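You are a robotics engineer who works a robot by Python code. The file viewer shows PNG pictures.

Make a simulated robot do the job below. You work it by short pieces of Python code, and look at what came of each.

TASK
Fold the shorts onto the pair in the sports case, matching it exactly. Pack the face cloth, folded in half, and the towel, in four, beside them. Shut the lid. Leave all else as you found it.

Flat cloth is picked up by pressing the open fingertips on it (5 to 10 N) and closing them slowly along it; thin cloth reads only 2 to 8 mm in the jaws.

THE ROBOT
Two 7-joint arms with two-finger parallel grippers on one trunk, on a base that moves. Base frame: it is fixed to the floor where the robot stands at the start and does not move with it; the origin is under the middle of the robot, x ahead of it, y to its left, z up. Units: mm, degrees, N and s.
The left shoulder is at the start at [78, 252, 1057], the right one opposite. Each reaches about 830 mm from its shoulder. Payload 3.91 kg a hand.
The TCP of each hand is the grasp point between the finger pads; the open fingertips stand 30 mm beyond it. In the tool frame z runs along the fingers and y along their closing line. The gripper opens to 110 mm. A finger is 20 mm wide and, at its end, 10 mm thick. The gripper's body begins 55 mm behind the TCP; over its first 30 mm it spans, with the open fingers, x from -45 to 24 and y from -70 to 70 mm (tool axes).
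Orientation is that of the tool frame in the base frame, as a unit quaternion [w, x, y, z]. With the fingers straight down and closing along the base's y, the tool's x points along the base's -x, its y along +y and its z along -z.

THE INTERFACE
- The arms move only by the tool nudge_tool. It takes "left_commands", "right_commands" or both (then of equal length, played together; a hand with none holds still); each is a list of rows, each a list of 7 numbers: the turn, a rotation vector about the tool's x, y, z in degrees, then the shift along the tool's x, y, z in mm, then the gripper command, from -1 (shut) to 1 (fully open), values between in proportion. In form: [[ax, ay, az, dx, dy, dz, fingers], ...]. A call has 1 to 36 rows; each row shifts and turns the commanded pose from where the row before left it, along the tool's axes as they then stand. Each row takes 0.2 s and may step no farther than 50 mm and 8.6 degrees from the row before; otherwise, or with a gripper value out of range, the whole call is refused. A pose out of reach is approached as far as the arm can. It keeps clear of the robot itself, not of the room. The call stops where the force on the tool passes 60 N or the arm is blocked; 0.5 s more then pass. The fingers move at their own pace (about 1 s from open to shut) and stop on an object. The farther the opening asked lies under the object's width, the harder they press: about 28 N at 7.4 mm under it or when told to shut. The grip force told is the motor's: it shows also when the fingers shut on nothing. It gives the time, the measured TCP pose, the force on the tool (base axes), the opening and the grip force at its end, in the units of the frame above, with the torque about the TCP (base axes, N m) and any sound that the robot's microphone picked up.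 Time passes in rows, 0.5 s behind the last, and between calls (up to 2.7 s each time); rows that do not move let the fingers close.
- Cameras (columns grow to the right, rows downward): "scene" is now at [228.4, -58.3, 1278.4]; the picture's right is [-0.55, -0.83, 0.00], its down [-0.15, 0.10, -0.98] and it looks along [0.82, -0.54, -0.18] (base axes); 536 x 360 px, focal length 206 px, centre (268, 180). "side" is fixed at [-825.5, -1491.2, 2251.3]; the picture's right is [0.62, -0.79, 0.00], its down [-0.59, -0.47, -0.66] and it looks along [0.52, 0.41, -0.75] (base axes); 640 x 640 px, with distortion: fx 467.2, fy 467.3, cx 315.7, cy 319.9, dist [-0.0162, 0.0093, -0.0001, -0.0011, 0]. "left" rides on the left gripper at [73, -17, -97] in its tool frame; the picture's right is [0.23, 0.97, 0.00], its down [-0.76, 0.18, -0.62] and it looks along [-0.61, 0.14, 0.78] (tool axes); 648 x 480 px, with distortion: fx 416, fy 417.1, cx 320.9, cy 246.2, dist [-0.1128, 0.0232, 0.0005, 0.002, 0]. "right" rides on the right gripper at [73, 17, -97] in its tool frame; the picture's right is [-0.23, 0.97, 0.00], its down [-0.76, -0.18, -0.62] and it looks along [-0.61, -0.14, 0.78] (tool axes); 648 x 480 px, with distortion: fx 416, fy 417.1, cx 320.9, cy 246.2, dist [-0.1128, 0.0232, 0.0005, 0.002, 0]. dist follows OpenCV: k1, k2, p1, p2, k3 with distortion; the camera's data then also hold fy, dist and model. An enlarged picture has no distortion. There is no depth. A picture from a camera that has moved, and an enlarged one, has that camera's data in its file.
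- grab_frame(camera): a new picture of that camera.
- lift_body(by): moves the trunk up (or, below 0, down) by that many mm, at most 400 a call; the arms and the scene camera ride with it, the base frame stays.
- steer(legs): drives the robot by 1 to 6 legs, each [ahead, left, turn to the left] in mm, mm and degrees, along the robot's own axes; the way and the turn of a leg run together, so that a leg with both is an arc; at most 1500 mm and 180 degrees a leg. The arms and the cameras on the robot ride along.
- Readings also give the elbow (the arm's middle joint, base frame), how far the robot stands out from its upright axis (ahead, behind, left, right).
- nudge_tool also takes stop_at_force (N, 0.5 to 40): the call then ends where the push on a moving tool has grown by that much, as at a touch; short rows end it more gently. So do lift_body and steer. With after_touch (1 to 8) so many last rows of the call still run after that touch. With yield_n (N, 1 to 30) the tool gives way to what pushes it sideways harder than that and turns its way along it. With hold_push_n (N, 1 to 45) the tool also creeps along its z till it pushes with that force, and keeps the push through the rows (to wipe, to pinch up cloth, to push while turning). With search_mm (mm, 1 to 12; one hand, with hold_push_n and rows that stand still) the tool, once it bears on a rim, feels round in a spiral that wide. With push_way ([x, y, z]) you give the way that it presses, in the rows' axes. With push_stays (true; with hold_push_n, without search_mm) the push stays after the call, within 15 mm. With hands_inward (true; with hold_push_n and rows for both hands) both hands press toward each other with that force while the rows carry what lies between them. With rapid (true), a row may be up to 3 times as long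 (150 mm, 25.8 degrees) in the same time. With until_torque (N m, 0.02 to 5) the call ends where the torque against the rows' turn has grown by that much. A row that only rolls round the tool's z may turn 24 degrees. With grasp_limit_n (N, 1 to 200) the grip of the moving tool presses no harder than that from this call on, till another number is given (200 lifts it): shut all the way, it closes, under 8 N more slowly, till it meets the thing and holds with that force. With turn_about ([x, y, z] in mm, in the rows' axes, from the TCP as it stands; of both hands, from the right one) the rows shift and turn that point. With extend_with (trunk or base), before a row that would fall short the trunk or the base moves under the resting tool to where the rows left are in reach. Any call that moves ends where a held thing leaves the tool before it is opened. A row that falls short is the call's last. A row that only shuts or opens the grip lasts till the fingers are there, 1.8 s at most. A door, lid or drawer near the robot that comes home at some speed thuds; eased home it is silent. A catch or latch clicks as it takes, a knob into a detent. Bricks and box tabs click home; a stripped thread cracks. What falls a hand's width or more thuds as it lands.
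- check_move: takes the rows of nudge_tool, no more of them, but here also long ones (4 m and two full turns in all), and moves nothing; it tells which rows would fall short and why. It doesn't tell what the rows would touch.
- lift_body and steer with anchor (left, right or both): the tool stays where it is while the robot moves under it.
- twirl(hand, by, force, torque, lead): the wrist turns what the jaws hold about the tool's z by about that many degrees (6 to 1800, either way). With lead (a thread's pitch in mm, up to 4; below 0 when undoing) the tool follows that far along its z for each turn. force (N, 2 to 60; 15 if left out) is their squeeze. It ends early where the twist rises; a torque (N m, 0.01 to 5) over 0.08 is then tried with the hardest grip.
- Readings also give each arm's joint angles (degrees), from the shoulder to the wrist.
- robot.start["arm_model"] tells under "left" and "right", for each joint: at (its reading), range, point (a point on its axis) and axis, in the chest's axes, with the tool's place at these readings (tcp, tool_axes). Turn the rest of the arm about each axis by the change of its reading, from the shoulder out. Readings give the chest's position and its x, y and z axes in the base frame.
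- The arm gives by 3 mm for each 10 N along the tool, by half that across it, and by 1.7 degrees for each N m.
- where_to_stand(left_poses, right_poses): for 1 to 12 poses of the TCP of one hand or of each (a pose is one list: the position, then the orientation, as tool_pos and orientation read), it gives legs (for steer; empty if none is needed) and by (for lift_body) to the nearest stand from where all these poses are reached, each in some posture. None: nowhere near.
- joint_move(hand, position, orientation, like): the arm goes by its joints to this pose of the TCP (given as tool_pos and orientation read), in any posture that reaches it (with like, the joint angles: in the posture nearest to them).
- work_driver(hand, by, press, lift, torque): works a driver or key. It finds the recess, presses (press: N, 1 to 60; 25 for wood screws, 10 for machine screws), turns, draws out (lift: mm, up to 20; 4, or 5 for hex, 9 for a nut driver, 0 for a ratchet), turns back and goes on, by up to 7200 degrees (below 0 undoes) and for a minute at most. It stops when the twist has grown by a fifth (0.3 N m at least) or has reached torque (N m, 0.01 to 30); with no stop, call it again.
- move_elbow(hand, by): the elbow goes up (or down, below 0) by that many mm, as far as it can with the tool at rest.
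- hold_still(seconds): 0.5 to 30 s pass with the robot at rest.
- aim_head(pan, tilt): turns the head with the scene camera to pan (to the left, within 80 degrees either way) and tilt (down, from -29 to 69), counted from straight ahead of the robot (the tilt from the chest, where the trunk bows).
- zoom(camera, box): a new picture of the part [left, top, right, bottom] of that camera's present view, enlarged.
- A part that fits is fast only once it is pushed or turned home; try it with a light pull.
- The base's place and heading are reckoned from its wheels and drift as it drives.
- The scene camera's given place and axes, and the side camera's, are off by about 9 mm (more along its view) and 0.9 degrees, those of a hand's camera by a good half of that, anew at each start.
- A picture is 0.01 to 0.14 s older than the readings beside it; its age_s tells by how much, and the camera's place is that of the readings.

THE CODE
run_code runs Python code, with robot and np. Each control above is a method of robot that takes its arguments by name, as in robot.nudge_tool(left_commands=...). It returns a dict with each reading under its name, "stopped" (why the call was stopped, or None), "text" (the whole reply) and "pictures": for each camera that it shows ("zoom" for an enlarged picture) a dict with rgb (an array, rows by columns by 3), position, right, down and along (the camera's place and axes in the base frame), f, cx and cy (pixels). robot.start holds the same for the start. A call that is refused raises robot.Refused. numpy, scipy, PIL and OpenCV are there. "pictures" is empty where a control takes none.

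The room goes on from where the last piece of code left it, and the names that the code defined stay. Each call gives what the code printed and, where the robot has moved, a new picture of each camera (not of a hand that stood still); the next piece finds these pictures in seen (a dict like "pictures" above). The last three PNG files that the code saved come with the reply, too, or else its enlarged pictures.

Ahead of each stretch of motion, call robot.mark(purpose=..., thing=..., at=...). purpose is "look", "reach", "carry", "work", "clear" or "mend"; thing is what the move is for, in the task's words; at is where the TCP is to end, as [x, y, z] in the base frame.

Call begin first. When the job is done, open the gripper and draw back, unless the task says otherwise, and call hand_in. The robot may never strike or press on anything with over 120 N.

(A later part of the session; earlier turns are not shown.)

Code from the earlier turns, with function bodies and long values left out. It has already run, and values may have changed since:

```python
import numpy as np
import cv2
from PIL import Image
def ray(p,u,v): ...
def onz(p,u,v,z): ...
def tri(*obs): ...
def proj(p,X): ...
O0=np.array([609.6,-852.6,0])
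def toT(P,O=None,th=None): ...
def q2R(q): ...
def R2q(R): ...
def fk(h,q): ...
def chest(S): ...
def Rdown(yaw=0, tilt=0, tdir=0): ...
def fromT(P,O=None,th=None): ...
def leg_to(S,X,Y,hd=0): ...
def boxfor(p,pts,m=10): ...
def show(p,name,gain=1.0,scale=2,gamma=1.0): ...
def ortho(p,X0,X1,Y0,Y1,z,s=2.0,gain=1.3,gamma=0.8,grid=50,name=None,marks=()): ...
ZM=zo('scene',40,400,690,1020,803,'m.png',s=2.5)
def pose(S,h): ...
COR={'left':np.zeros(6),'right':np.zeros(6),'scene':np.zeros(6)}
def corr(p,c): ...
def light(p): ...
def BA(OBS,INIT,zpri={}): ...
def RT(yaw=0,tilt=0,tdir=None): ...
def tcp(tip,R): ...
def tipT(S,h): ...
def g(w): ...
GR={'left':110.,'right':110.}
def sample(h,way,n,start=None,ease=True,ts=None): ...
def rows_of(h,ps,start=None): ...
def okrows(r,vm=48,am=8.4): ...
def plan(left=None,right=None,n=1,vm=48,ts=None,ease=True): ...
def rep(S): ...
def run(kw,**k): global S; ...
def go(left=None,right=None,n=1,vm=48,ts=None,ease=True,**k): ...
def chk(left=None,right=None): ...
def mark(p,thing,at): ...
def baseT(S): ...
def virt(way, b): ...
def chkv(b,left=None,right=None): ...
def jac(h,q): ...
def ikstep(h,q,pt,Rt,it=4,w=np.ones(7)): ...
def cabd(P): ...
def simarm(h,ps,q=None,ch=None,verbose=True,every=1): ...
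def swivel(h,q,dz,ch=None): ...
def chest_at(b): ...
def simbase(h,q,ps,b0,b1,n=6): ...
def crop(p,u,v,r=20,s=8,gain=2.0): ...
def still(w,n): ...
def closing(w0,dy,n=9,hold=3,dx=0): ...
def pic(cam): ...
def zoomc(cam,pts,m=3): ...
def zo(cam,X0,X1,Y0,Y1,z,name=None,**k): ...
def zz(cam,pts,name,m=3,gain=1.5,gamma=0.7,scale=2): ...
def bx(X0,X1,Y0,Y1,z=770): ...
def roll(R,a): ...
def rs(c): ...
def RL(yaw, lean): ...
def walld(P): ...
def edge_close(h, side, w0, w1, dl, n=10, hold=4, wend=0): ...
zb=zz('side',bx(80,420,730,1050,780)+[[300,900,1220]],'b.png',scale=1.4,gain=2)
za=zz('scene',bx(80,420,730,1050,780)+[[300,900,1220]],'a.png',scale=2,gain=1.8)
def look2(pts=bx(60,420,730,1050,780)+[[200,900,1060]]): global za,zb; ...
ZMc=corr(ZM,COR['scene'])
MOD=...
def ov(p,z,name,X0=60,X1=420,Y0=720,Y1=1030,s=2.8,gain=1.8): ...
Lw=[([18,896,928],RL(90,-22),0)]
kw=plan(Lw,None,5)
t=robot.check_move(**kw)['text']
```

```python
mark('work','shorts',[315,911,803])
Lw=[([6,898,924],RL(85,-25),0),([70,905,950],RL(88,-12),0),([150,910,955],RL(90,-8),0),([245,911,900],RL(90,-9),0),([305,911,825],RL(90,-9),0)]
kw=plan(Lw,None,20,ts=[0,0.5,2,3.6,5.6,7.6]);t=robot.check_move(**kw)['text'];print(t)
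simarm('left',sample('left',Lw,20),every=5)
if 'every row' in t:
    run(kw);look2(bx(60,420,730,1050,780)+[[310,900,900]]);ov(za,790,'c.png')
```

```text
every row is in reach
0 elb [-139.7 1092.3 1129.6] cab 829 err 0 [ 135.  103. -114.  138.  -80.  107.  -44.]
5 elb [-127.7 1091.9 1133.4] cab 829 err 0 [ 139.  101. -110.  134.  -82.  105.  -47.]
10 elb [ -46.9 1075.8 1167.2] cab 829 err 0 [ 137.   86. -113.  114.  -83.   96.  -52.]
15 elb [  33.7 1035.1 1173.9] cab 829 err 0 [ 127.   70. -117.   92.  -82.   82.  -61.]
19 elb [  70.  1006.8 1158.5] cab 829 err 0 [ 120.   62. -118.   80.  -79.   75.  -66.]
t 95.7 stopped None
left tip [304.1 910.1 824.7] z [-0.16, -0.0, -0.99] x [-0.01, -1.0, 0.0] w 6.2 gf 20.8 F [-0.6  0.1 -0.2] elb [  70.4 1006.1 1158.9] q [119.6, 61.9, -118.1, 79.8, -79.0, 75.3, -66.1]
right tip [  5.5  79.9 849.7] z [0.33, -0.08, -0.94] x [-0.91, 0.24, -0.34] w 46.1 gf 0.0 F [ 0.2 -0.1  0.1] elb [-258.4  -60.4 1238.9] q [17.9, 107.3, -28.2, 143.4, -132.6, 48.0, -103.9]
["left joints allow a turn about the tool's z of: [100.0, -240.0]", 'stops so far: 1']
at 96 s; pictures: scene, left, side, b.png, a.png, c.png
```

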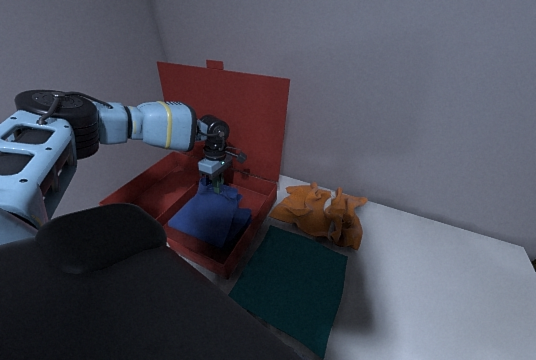

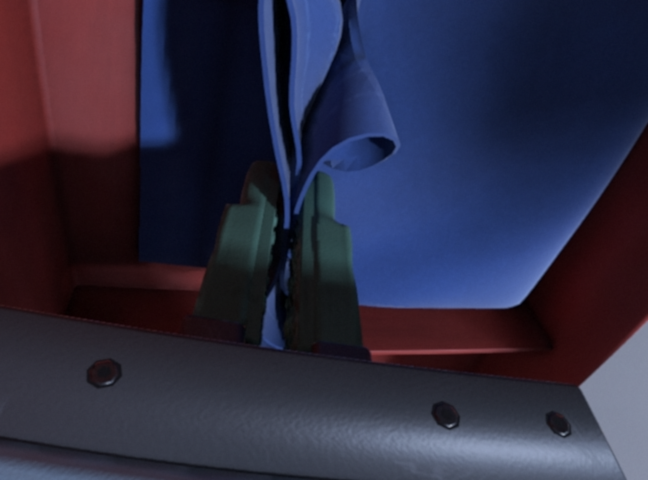

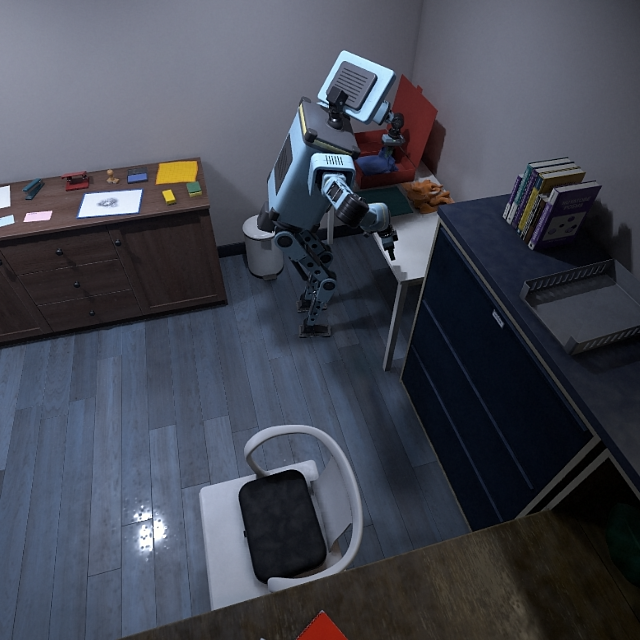

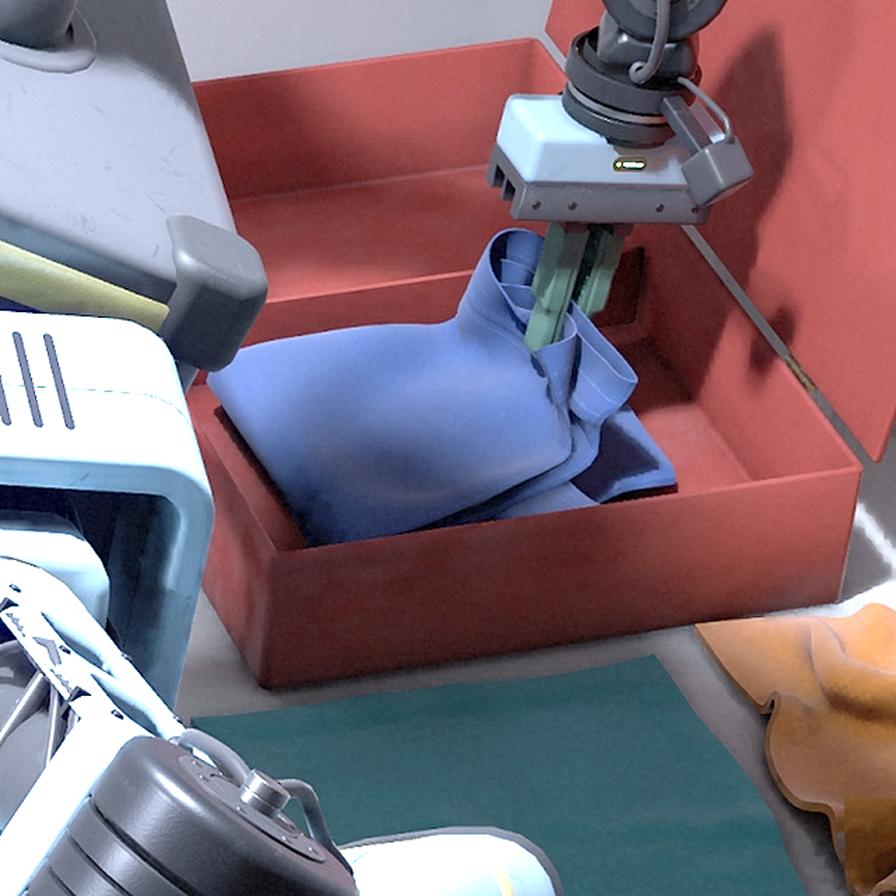

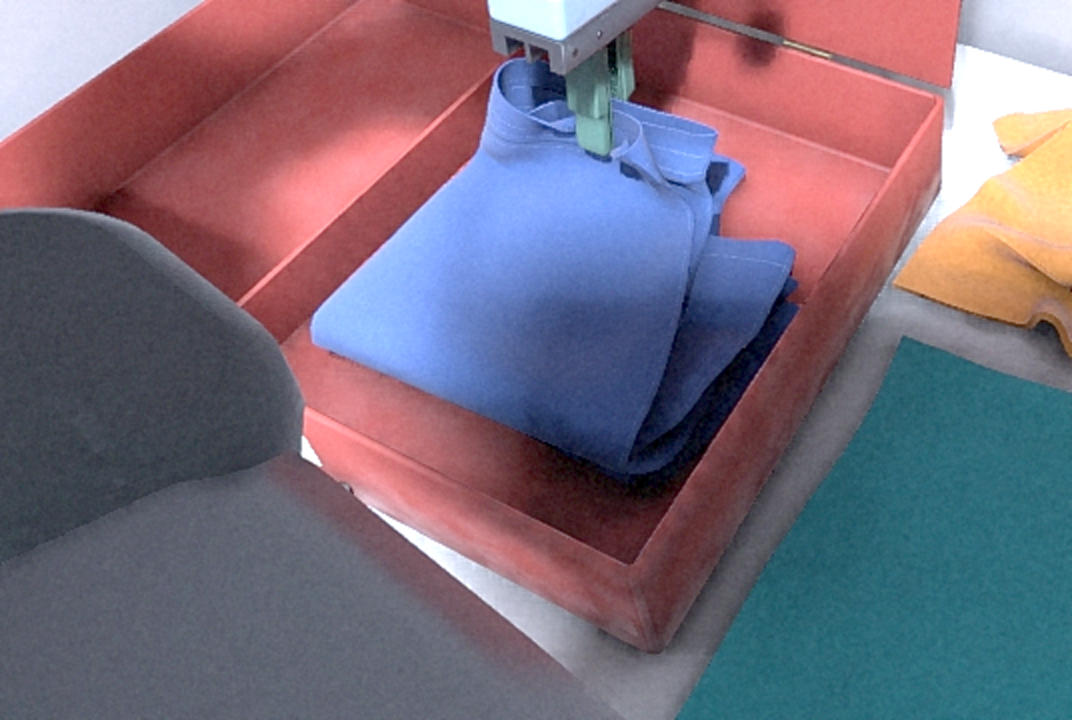

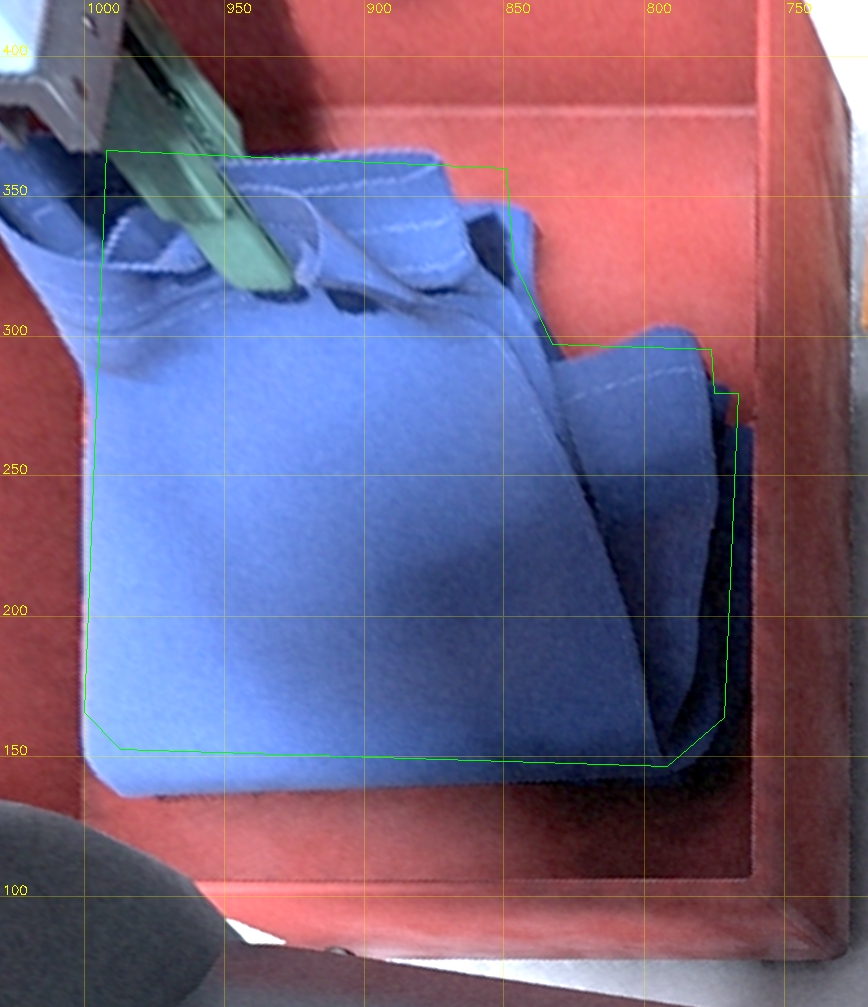

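```python
go(left=[([310,910,808],RL(90,-9),0)],n=3,stop_at_force=8)
mark('clear','shorts',[320,905,900])
go(left=[([312,910,808],RL(90,-9),60),([322,910,840],RL(90,-6),70),([322,905,900],RL(85,-3),70)],n=10,ts=[0,4,7,10],ease=False)
look2(bx(60,420,730,1050,780)+[[310,900,900]]);ov(za,785,'c.png')
```

```text
t 96.8 stopped None
left tip [310.3 910.4 807.5] z [-0.16, 0.0, -0.99] x [-0.0, -1.0, -0.0] w 6.2 gf 21.0 F [-0.5  0.3  0.1] elb [  77.5 1000.  1151.1] q [117.1, 60.2, -117.9, 77.0, -78.8, 73.2, -66.7]
right tip [  5.5  80.  849.8] z [0.33, -0.08, -0.94] x [-0.91, 0.24, -0.34] w 46.1 gf 0.2 F [ 0.2 -0.1  0.1] elb [-258.4  -60.4 1238.9] q [17.9, 107.3, -28.2, 143.4, -132.6, 48.0, -103.9]
["left joints allow a turn about the tool's z of: [100.0, -240.0]", 'stops so far: 1']
t 104.8 stopped None
left tip [322.5 905.2 900.3] z [-0.05, -0.0, -1.0] x [-0.08, -1.0, 0.0] w 70.3 gf 0.0 F [-0.1  0.   0.1] elb [  53.8 1019.9 1179.9] q [126.7, 65.5, -113.3, 85.2, -82.5, 80.9, -67.2]
right tip [  5.3  80.  849.7] z [0.33, -0.08, -0.94] x [-0.91, 0.24, -0.34] w 46.1 gf 0.0 F [ 0.2 -0.1  0.1] elb [-258.4  -60.4 1238.9] q [17.9, 107.3, -28.2, 143.4, -132.6, 48.0, -103.9]
["left joints allow a turn about the tool's z of: [100.0, -240.0]", 'stops so far: 1']
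at 105 s; pictures: scene, left, side, b.png, a.png, c.png
```

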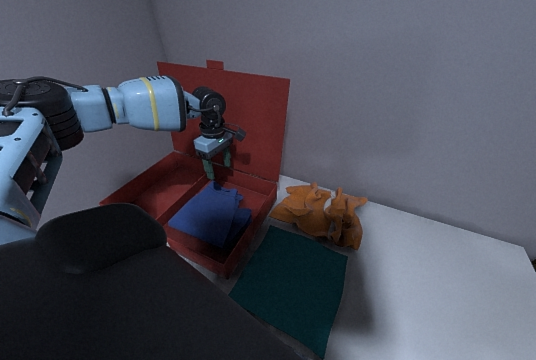

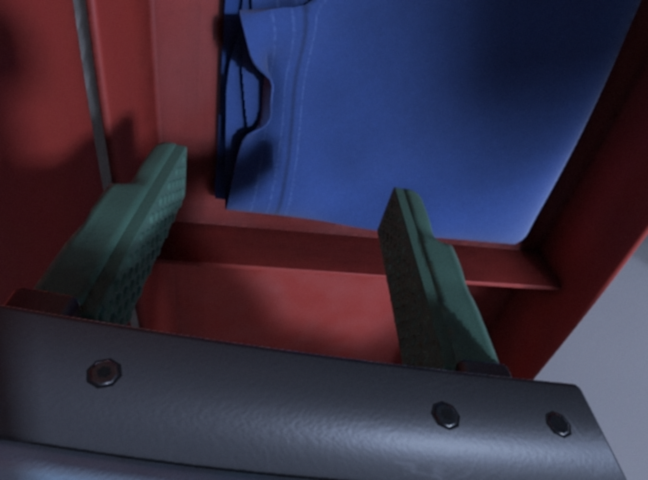

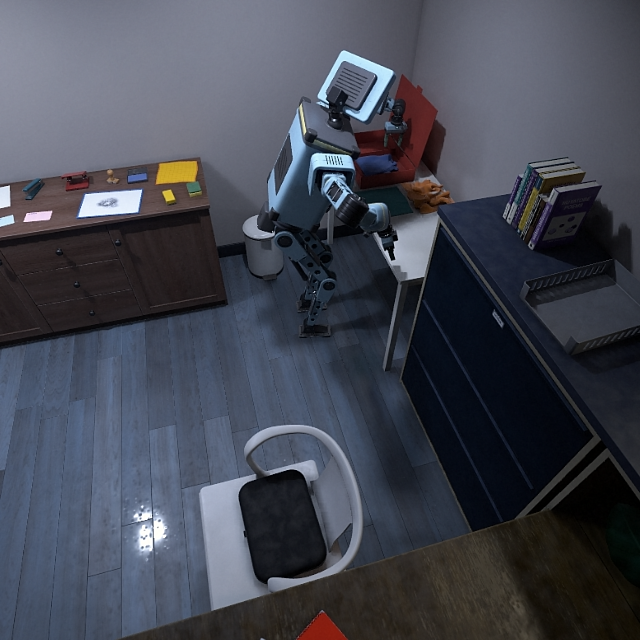

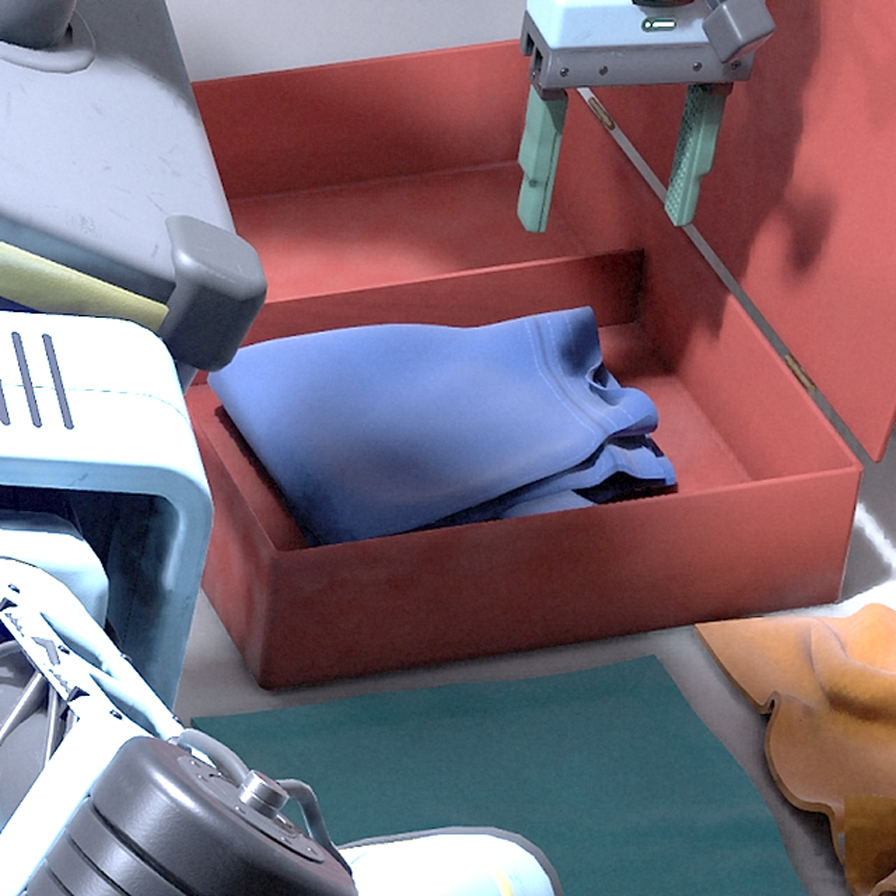

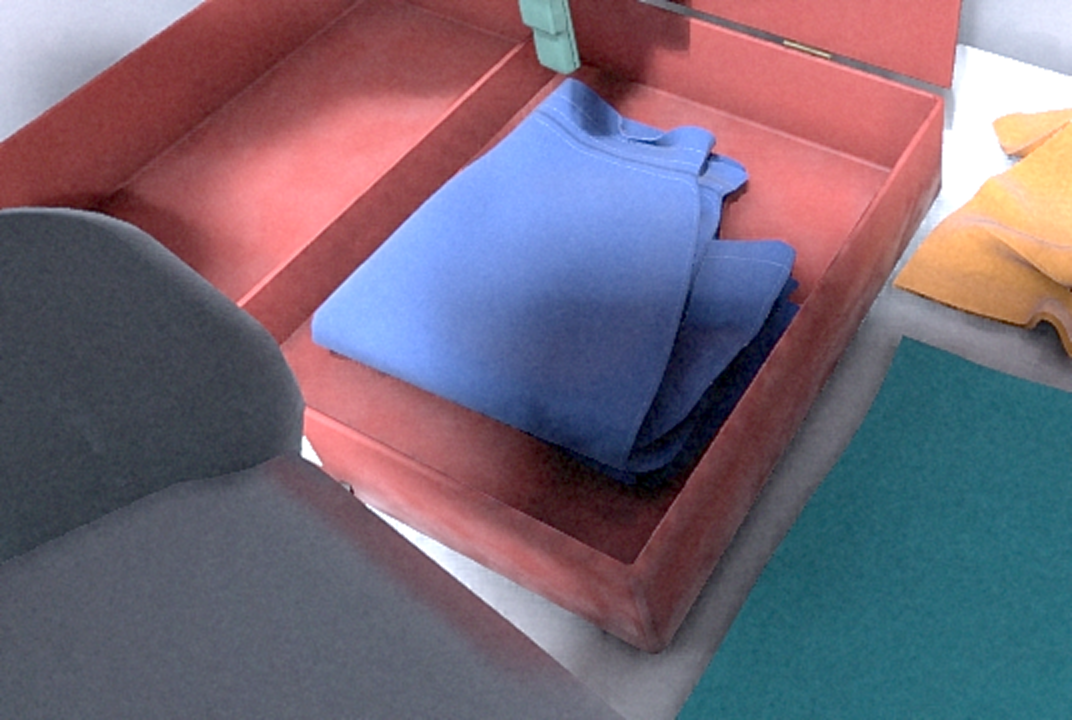

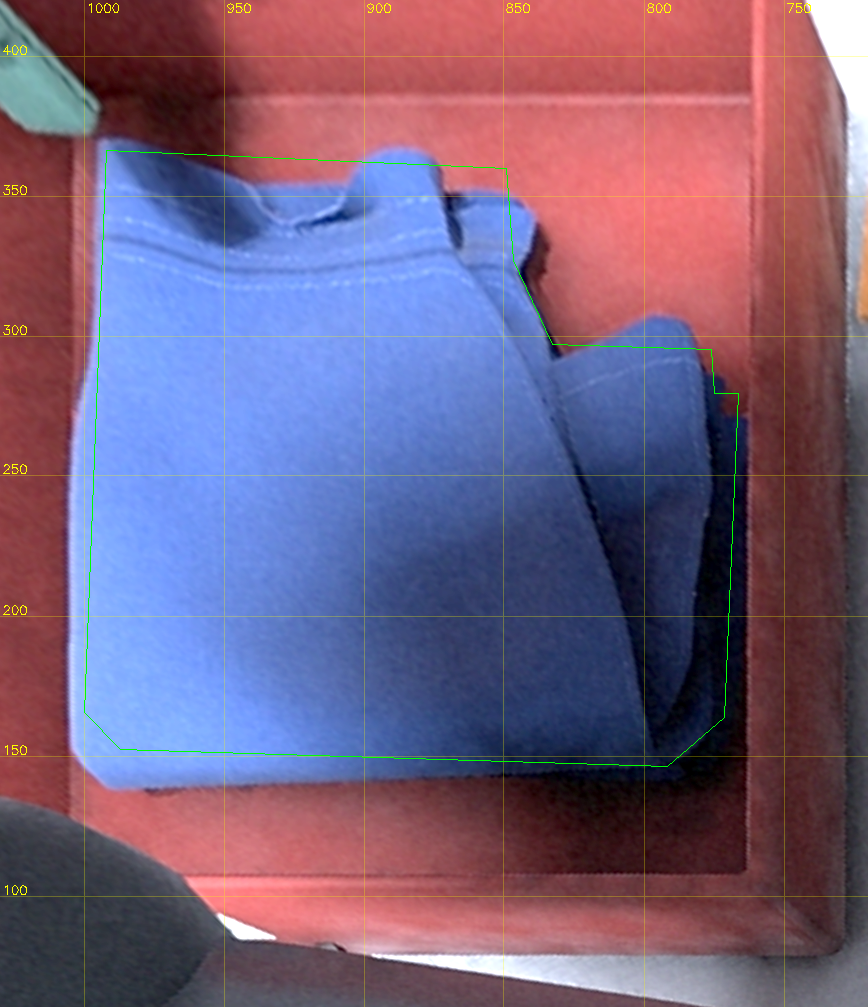

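```python
robot.mark(purpose='look',thing='face cloth')
S=robot.aim_head(pan=8,tilt=45)
zf=zo('scene',0,320,420,760,765,'a.png',s=3,gain=2.5,grid=20)
zt=zo('scene',280,560,400,760,775,'b.png',s=3,gain=2,grid=50)
```

```text
at 106 s; pictures: scene, side, a.png, b.png
```

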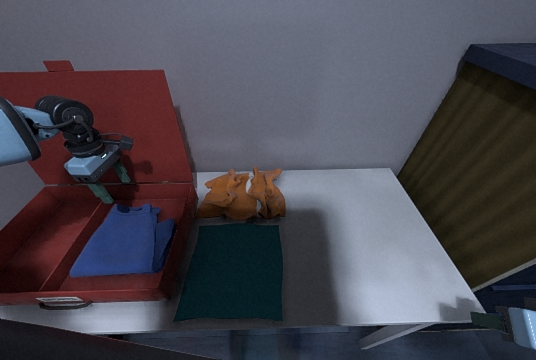

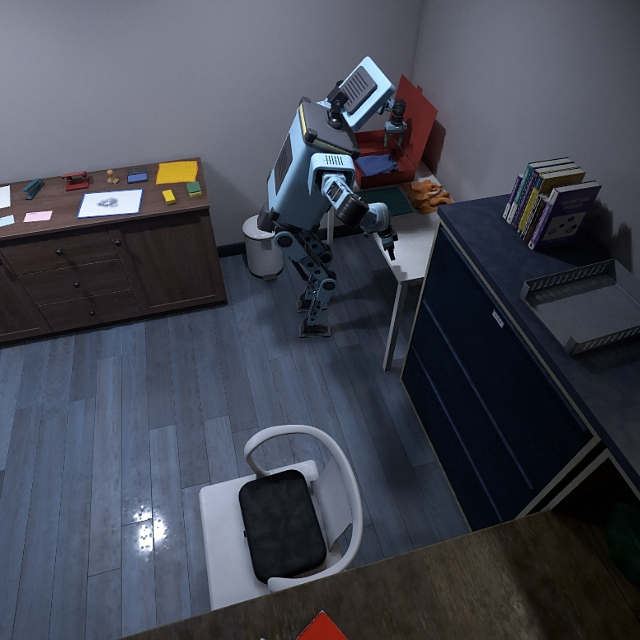

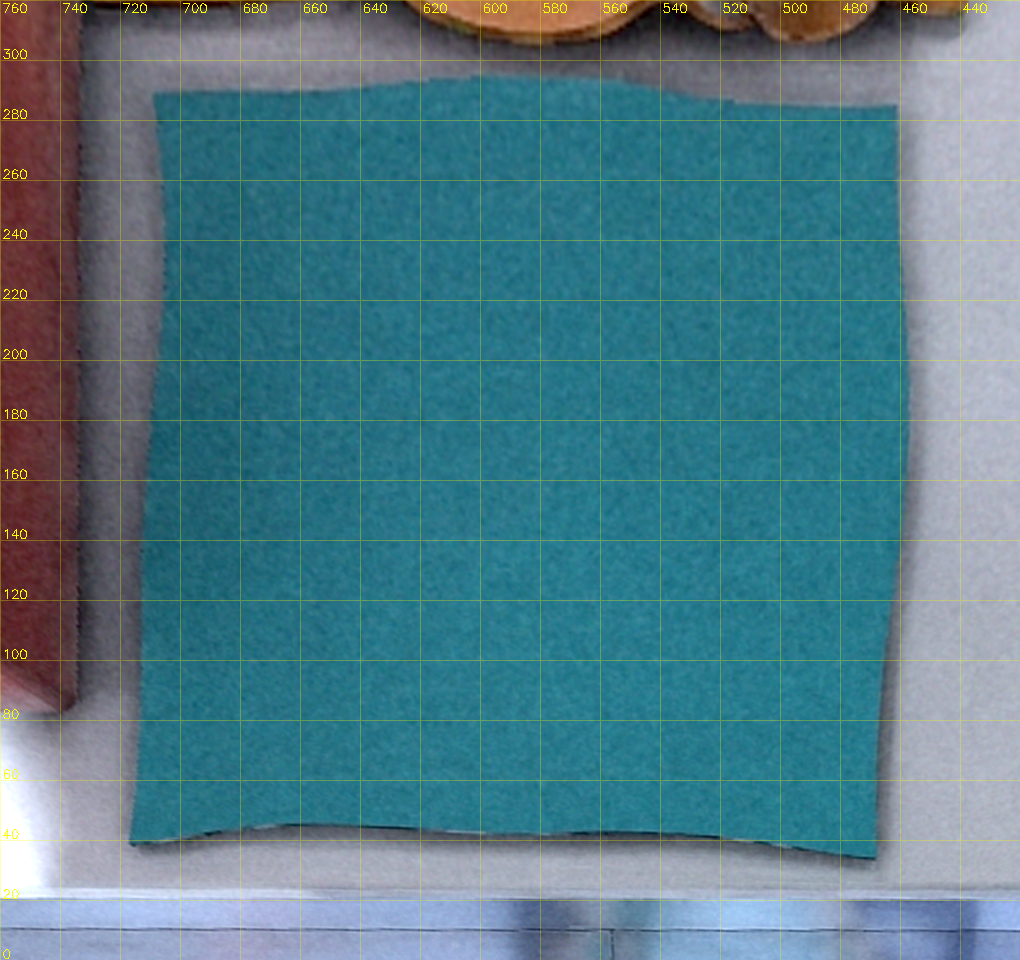

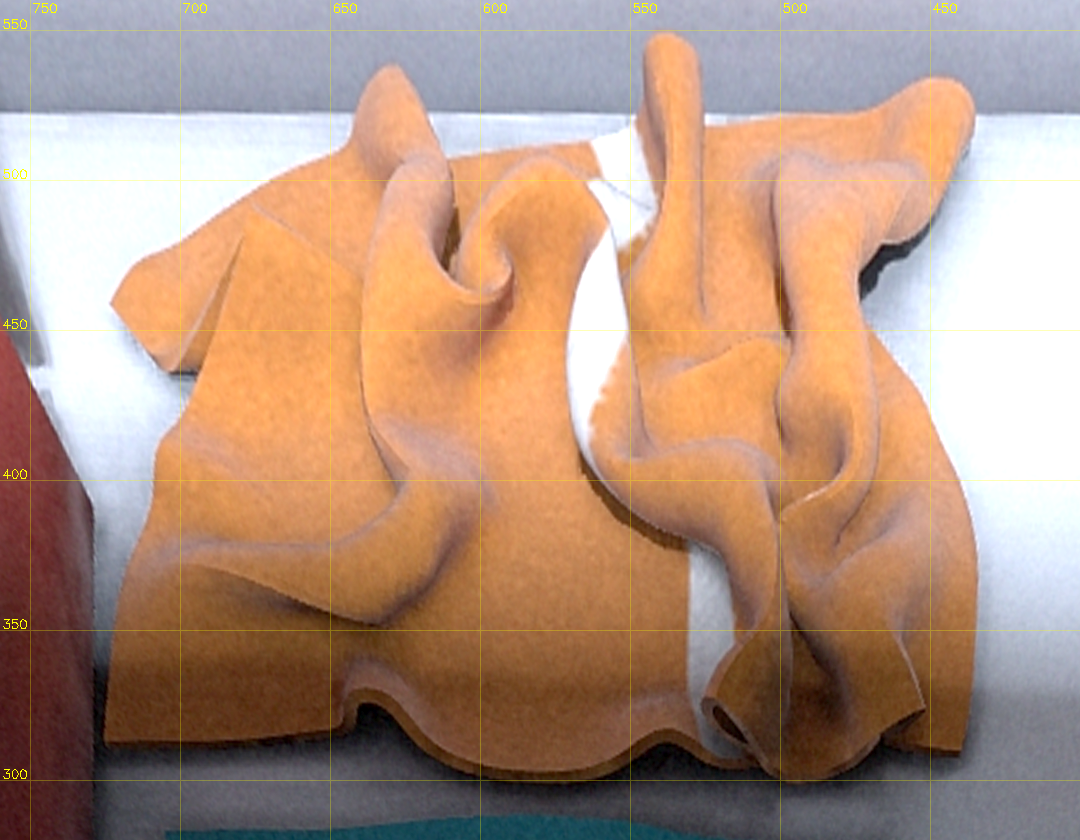

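```python
Lw=[([200,780,895],RL(90,0),38),([70,700,850],RL(90,2),38),([58,696,790],RL(90,2.5),38)]
Rw=[([40,280,860],RT(-45,8),38),([55,470,845],RL(-88,-2),38),([53,487,790],RL(-90,-2.5),38)]
Lf=[([72,696,763],RL(90,10),0),([100,694,820],RL(90,0),0),([160,692,845],RL(90,-10),0),([245,689,785],RL(90,-25),0)]
Rf=[([68,487,763],RL(-90,-10),0),([96,485,820],RL(-90,0),0),([156,483,845],RL(-90,10),0),([241,480,785],RL(-90,25),0)]
chk(Lw+Lf,Rw+Rf)
for h,w in(('left',Lw+Lf),('right',Rw+Rf)): print(simarm(h,sample(h,w,24),every=4)[1])
```

```text
left hand would fall short: row 2, 3 (row 2: joint 4 at its end (1 is at the shoulder); short by 25.0 mm and 0.0 degrees; another posture of the arm reaches the last pose; with extend_with the robot looks for a place from which the rows are in reach)
right hand would fall short: row 1, 2, 3 (row 1: joint 4 at its end (1 is at the shoulder); short by 196.0 mm and 31.0 degrees; another posture of the arm reaches the last pose; with extend_with the robot looks for a place from which the rows are in reach)
0 elb [  50.  1022.5 1180.4] cab 829 err 0 [ 127.   66. -113.   89.  -83.   81.  -63.]
4 elb [  36.3 1032.6 1180.7] cab 829 err 0 [ 129.   69. -114.  110.  -88.   79.  -42.]
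8 elb [  44.3 1026.9 1179. ] cab 780 err 0 [ 128.   67. -115.  134.  -97.   77.  -14.]
12 elb [  98.8  976.1 1138.3] cab 724 err 21 [ 114.   55. -120.  140. -115.   72.   10.]
16 elb [  95.4  980.8 1154.7] cab 729 err 0 [ 118.   56. -120.  137. -109.   70.    4.]
20 elb [ 125.8  940.5 1162. ] cab 725 err 0 [ 119.   47. -115.  105.  -77.   75.  -28.]
23 elb [ 150.6  890.4 1124.1] cab 724 err 0 [ 110.   37. -114.   81.  -69.   79.  -43.]
723.8339894372015
0 elb [-260.1  -68.8 1192.2] cab 200 err 7 [  13.   99.  -18.  143. -128.   59. -106.]
4 elb [-168.5  -12.3  982.2] cab 216 err 10 [  52.   55.  -42.  143. -129.  109.  -90.]
8 elb [-28.7  65.7 990. ] cab 148 err 0 [  78.   33.  -71.  136. -119.  113.  -41.]
12 elb [ 13.3 178.4 956.9] cab 224 err 0 [  76.   12.  -74.  122. -123.  114.   -7.]
16 elb [  8.  192.3 945.2] cab 238 err 0 [  74.   10.  -78.  112. -131.  106.   -8.]
20 elb [  56.   243.5 1003.9] cab 280 err 0 [  85.   -1.  -67.   75. -112.  110.  -30.]
23 elb [  65.2  341.7 1046.9] cab 369 err 0 [  92.  -18.  -69.   25. -111.  103.  -58.]
148.1671471289743
at 106 s; pictures: scene, side
```

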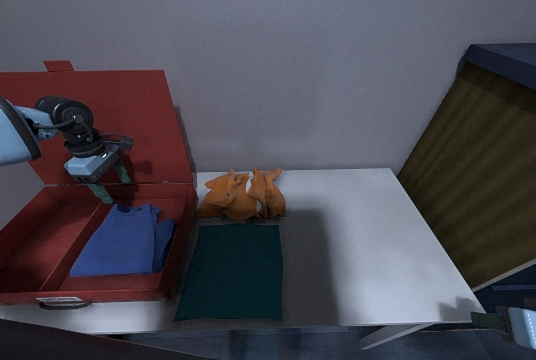

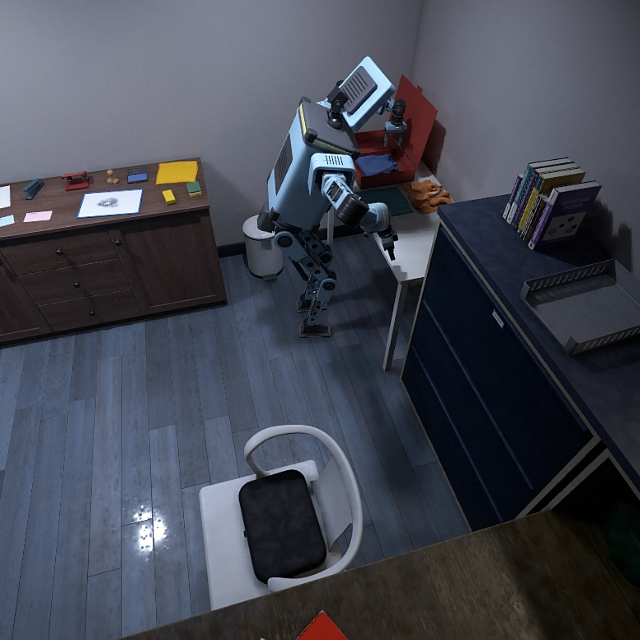

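```python
mark('reach','face cloth',[58,696,765])
S=robot.steer(legs=[leg_to(S,-262,585,0)]);rep(S);print(baseT(S))
Lw=[([140,840,900],RL(92,0),38),([70,705,860],RL(90,2),38),([58,696,810],RL(90,2.5),38)]
Rw=[([95,320,870],RT(-45,8),38),([60,475,850],RL(-88,-2),38),([53,487,810],RL(-90,-2.5),38)]
chk(Lw+Lf,Rw+Rf)
for h,w in(('left',Lw+Lf),('right',Rw+Rf)): print(simarm(h,sample(h,w,24),every=4)[1])
kw=plan(Lw,Rw,14);t=robot.check_move(**kw)['text'];print(t)
if 'every row' in t: run(kw)
```

```text
t 107.7 stopped None
left tip [ 245.9 1056.   899.8] z [-0.05, -0.01, -1.0] x [0.08, -1.0, 0.0] w 70.3 gf 0.0 F [-0.2  0.4  0.1] elb [ -37.  1125.3 1180. ] q [126.7, 65.5, -113.3, 85.4, -82.7, 81.0, -67.0]
right tip [ 66.4 190.2 850. ] z [0.34, -0.03, -0.94] x [-0.94, 0.1, -0.34] w 46.1 gf 0.0 F [-0.1  0.1  0.1] elb [-171.3    8.2 1239. ] q [17.9, 107.3, -28.2, 143.4, -132.6, 48.0, -103.9]
['stops so far: 1']
(np.float64(-262.79916757248503), np.float64(582.4644002196262), np.float64(-0.3999999999999986))
right hand would fall short: row 1 (row 1: joint 4 at its end (1 is at the shoulder); short by 111.0 mm and 32.0 degrees; another posture of the arm reaches the last pose; with extend_with the robot looks for a place from which the rows are in reach)
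0 elb [ -41.  1127.7 1180.1] cab 914 err 0 [ 127.   66. -113.   90.  -83.   81.  -64.]
4 elb [ -43.  1128.5 1183.2] cab 914 err 0 [ 128.   67. -114.  110.  -87.   79.  -45.]
8 elb [   2.  1098.3 1192.2] cab 864 err 0 [ 128.   57. -113.  128.  -92.   76.  -18.]
12 elb [  92.2  994.7 1172.7] cab 739 err 0 [ 120.   34. -113.  135. -103.   73.   13.]
16 elb [ 100.9  978.1 1150.1] cab 729 err 0 [ 116.   30. -117.  126. -108.   69.   10.]
20 elb [ 114.6  944.6 1151.7] cab 726 err 0 [ 116.   24. -110.   91.  -75.   77.  -27.]
23 elb [ 125.1  880.  1100.2] cab 724 err 0 [ 106.   13. -110.   60.  -68.   85.  -47.]
723.8399158953991
0 elb [-170.1    3.7 1213.7] cab 218 err 0 [  16.  102.  -21.  144. -129.   55. -103.]
4 elb [-138.2   48.3  993.1] cab 224 err 0 [  38.   60.  -22.  142. -127.  106.  -99.]
8 elb [-32.2  96.1 994.9] cab 173 err 0 [  67.   49.  -53.  137. -118.  113.  -55.]
12 elb [ 22.  179.1 965.4] cab 222 err 0 [  72.   31.  -65.  134. -120.  114.  -10.]
16 elb [  8.4 191.3 942. ] cab 237 err 0 [  68.   29.  -70.  126. -132.  106.   -8.]
20 elb [ 67.3 237.3 988.3] cab 273 err 0 [  80.   20.  -61.   92. -108.  112.  -27.]
23 elb [  87.6  294.8 1000.5] cab 330 err 0 [  84.   10.  -64.   60. -108.  109.  -46.]
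172.56693081518378
every row is in reach
t 111.1 stopped None
left tip [ 57.5 696.1 810.3] z [0.04, 0.0, -1.0] x [0.0, -1.0, -0.0] w 37.4 gf 0.0 F [ 0.1 -0.   0.5] elb [  98.2  980.4 1138. ] q [113.3, 30.9, -116.3, 132.6, -112.4, 72.2, 16.6]
right tip [ 52.5 487.  810.3] z [0.05, -0.0, -1.0] x [0.0, 1.0, -0.0] w 37.2 gf 0.1 F [-0.2 -0.   0.3] elb [ 43.7 181.4 993. ] q [80.6, 31.4, -83.6, 131.2, -122.4, 100.1, 4.9]
["left joints allow a turn about the tool's z of: [200.0, -180.0]", "right joints allow a turn about the tool's z of: [180.0, -190.0]", 'stops so far: 1']
at 111 s; pictures: scene, right, left, side
```

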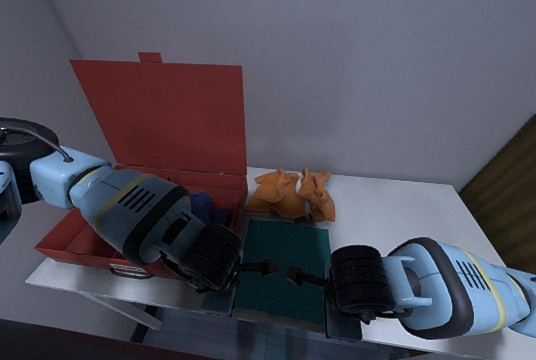

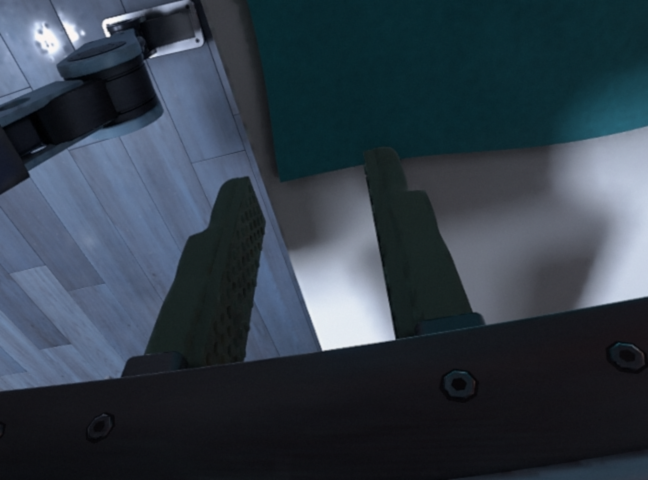

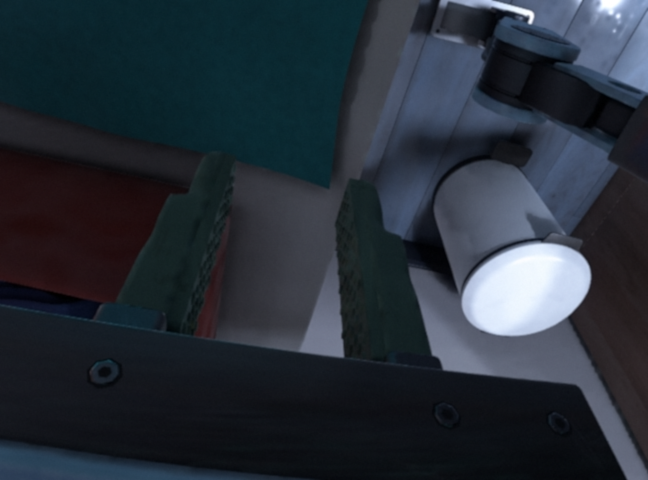

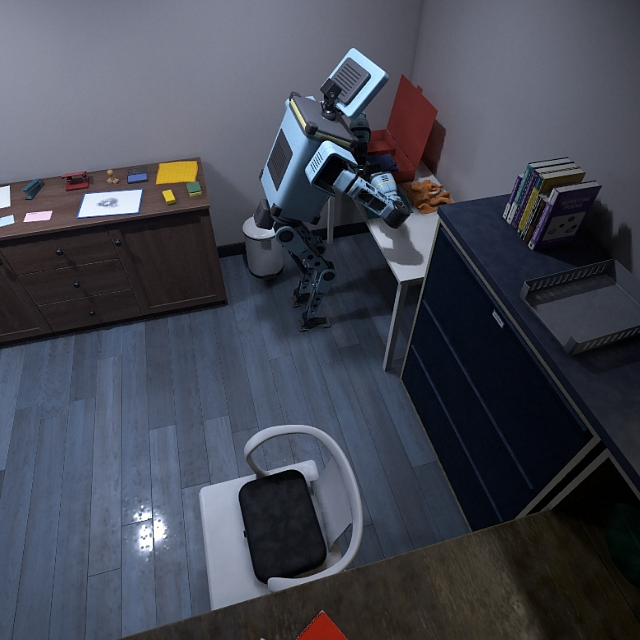

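```python
a=ortho(pic('left'),0,110,640,750,764,s=5.5,gain=2.8,grid=10);b=ortho(pic('right'),0,110,440,550,764,s=5.5,gain=2.8,grid=10)
Image.fromarray(np.hstack([a,b])).save('a.png')
```

```text
at 111 s; pictures: a.png
```

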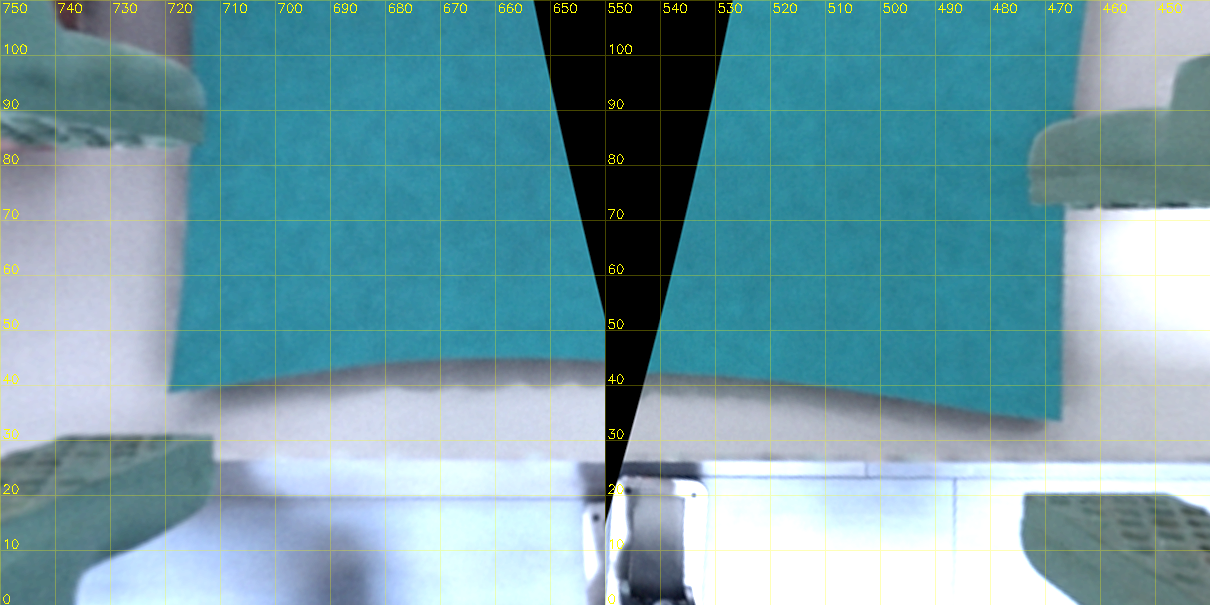

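```python
go(left=[([56,698,776],RL(90,2.5),37.3)],right=[([50.5,489,776],RL(-90,-2.5),37.3)],n=3)
run(dict(left_commands=still(37.3,8),right_commands=still(37.3,8)),hold_push_n=6)
for h in GR: print(h,toT(np.array(S[h+'_ft_torque'])*1000+O0))
def both(name='a.png',gain=2.8,box=(130,60,520,330),s=1.6):
    Image.fromarray(np.hstack([cv2.resize(np.clip(255*(pic(h)['rgb'][box[1]:box[3],box[0]:box[2]]/255.*gain)**0.7,0,255).astype(np.uint8),None,fx=s,fy=s,interpolation=cv2.INTER_CUBIC) for h in('left','right')])).save(name)
both()
```

```text
t 112.2 stopped None
left tip [ 56.1 697.5 775.6] z [0.04, 0.0, -1.0] x [0.0, -1.0, -0.0] w 37.4 gf 0.0 F [-0.2  0.2  0.1] elb [  97.6  977.8 1113. ] q [108.8, 30.3, -118.6, 129.7, -117.8, 70.6, 16.8]
right tip [ 51.3 489.2 775.2] z [0.04, 0.01, -1.0] x [-0.01, 1.0, 0.01] w 37.2 gf 0.0 F [-0.  -0.5  0.4] elb [ 33.5 180.2 980. ] q [77.6, 31.7, -86.4, 128.0, -127.4, 95.9, 2.3]
["left joints allow a turn about the tool's z of: [200.0, -190.0]", "right joints allow a turn about the tool's z of: [190.0, -210.0]", 'stops so far: 1']
t 114.0 stopped None
left tip [ 57.1 697.3 762.1] z [0.05, 0.0, -1.0] x [0.0, -1.0, -0.0] w 37.4 gf 0.0 F [-0.6  1.1  6.5] elb [  96.7  975.8 1103.9] q [107.1, 29.9, -119.4, 128.1, -119.8, 69.9, 16.6]
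right tip [ 51.3 488.6 763.4] z [0.05, 0.01, -1.0] x [-0.01, 1.0, 0.01] w 37.0 gf 0.1 F [-0.4 -0.4  4.9] elb [ 29.1 179.3 975. ] q [76.6, 31.8, -87.4, 126.9, -129.2, 94.6, 1.7]
["left joints allow a turn about the tool's z of: [200.0, -190.0]", "right joints allow a turn about the tool's z of: [190.0, -210.0]", 'stops so far: 1']
left [  21.3 -146.1   30. ]
right [  1.6 -86.  -10. ]
at 114 s; pictures: scene, right, left, side, a.png
```

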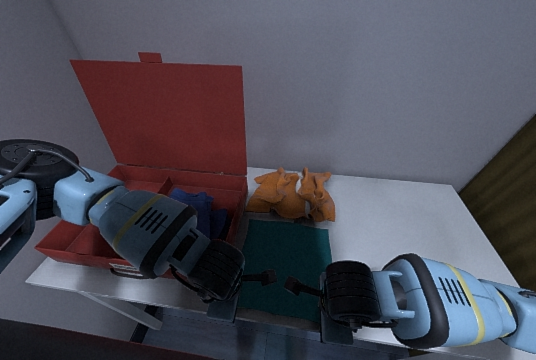

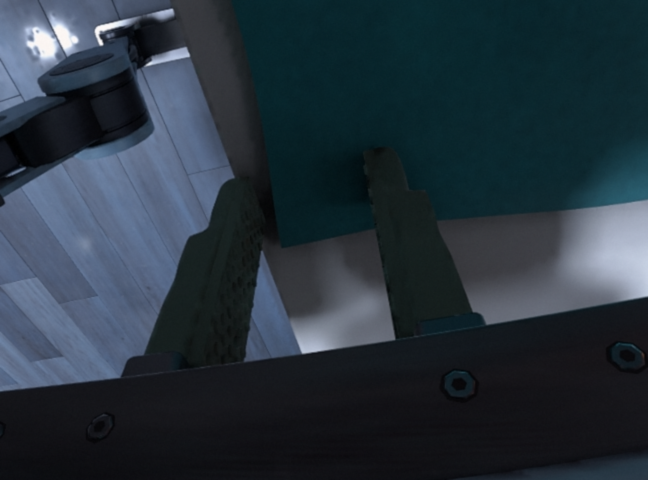

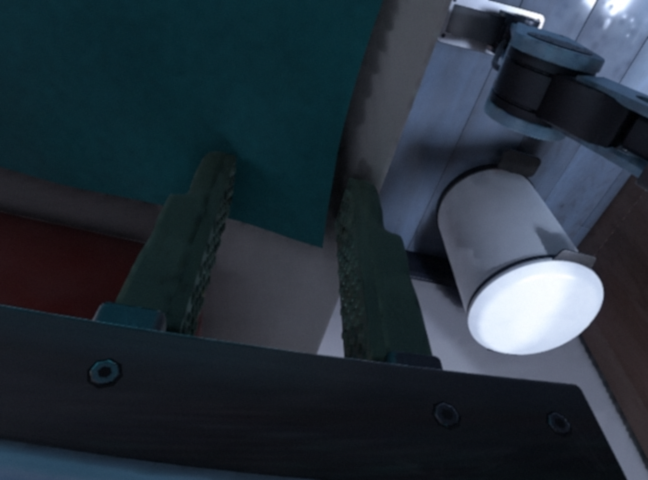

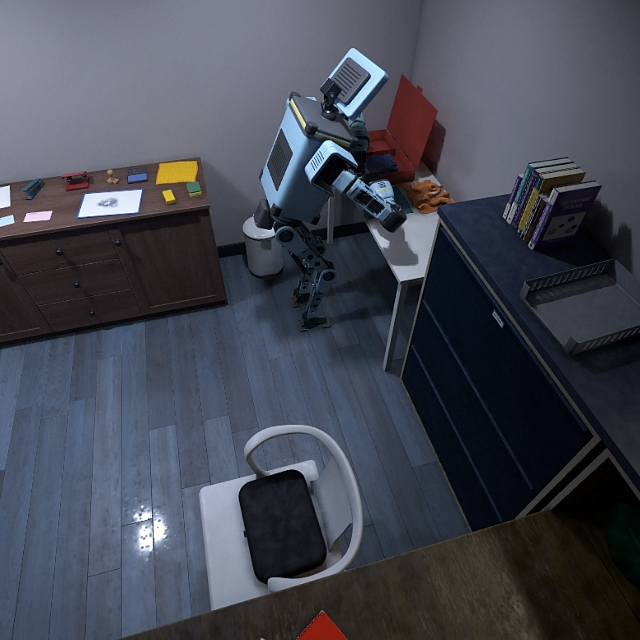

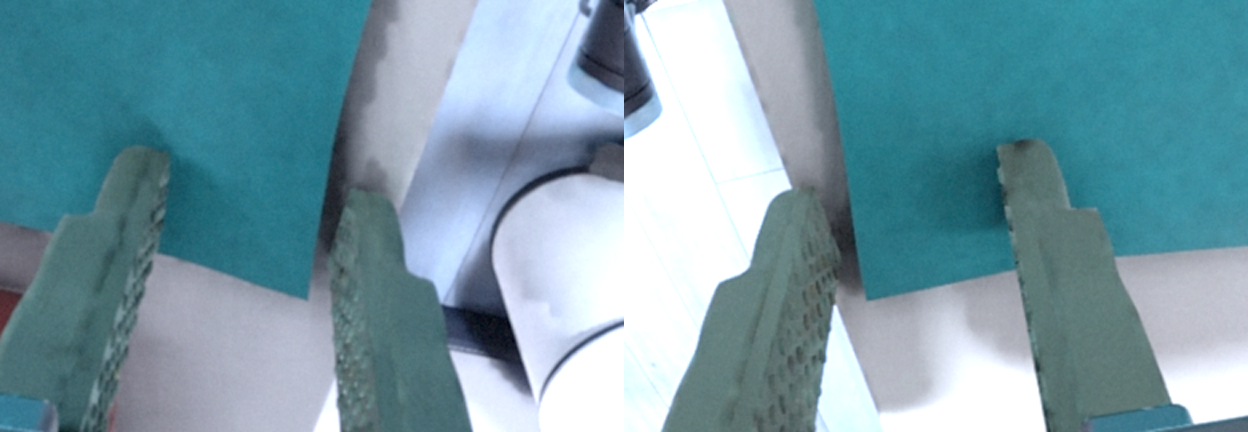

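```python
rl,_=edge_close('left',1,37.3,37.3,2.2,n=2,hold=2,wend=37.3);rr,_=edge_close('right',-1,37.3,37.3,2.0,n=2,hold=2,wend=37.3)
run(dict(left_commands=rl,right_commands=rr),hold_push_n=6)
def cop(h):
    T=toT(np.array(S[h+'_ft_torque'])*1000+O0);F=toT(np.array(S[h+'_force'])+O0)
    return np.array([(-30*F[0]-T[1])/F[2],(T[0]-30*F[1])/F[2]])
for h in GR: print(h,cop(h))
```

```text
t 115.0 stopped None
left tip [ 57.1 697.6 762.2] z [0.08, -0.0, -1.0] x [-0.0, -1.0, 0.0] w 37.4 gf 0.0 F [0.5 0.4 6.4] elb [  96.1  976.6 1103. ] q [106.9, 29.9, -119.7, 129.2, -122.4, 70.6, 18.2]
right tip [ 51.2 488.8 762.8] z [0.08, 0.01, -1.0] x [-0.01, 1.0, 0.01] w 37.0 gf 0.1 F [-0.8 -0.5  6. ] elb [ 28.5 178.8 973.9] q [76.4, 31.9, -88.1, 127.7, -131.3, 94.6, 2.5]
["left joints allow a turn about the tool's z of: [210.0, -200.0]", "right joints allow a turn about the tool's z of: [190.0, -210.0]", 'stops so far: 1']
left [-5.1  2.1]
right [17.2 -4.4]
at 115 s; pictures: scene, side
```

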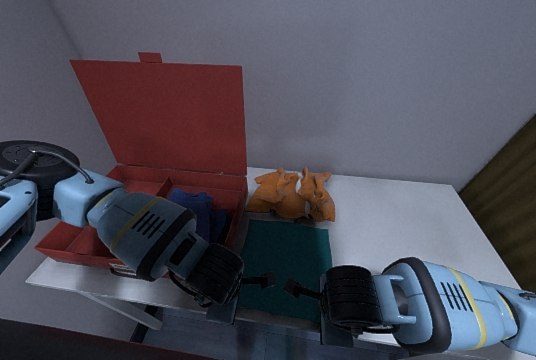

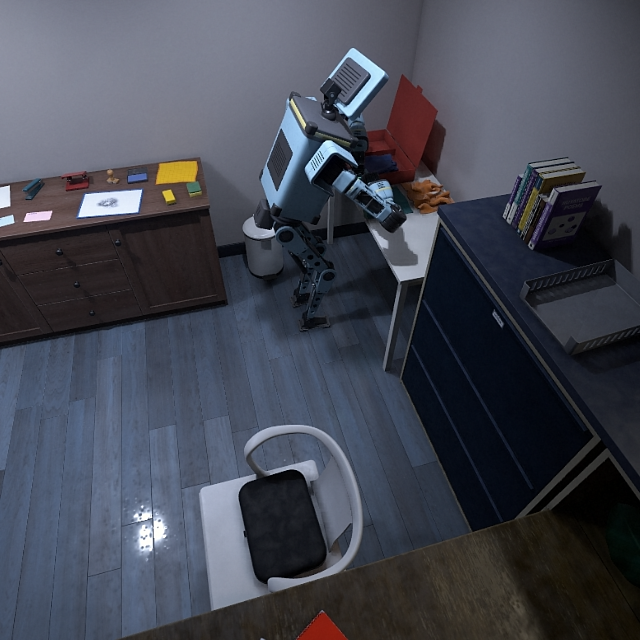

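```python
mark('work','face cloth',[72,697,763])
rl,_=edge_close('left',1,37.3,7,9.5,n=8);rr,_=edge_close('right',-1,37.3,7,10.5,n=8)
run(dict(left_commands=rl,right_commands=rr),hold_push_n=6,grasp_limit_n=9)
both()
```

```text
t 118.5 stopped None
left tip [ 71.9 697.5 763.7] z [0.25, -0.0, -0.97] x [-0.0, -1.0, 0.0] w 7.0 gf 11.6 F [-1.1 -0.2  5.8] elb [  97.1  972.1 1093.9] q [105.4, 29.1, -121.3, 132.1, -135.5, 76.1, 25.2]
right tip [ 66.5 488.6 764.5] z [0.26, -0.0, -0.97] x [-0.0, 1.0, -0.0] w 5.5 gf 9.2 F [-0.5 -0.4  6.1] elb [ 27.2 180.5 971. ] q [76.2, 31.6, -91.9, 130.7, -144.3, 96.4, 6.0]
["left joints allow a turn about the tool's z of: [220.0, -200.0]", "right joints allow a turn about the tool's z of: [190.0, -230.0]", 'stops so far: 1']
at 118 s; pictures: scene, right, left, side, a.png
```

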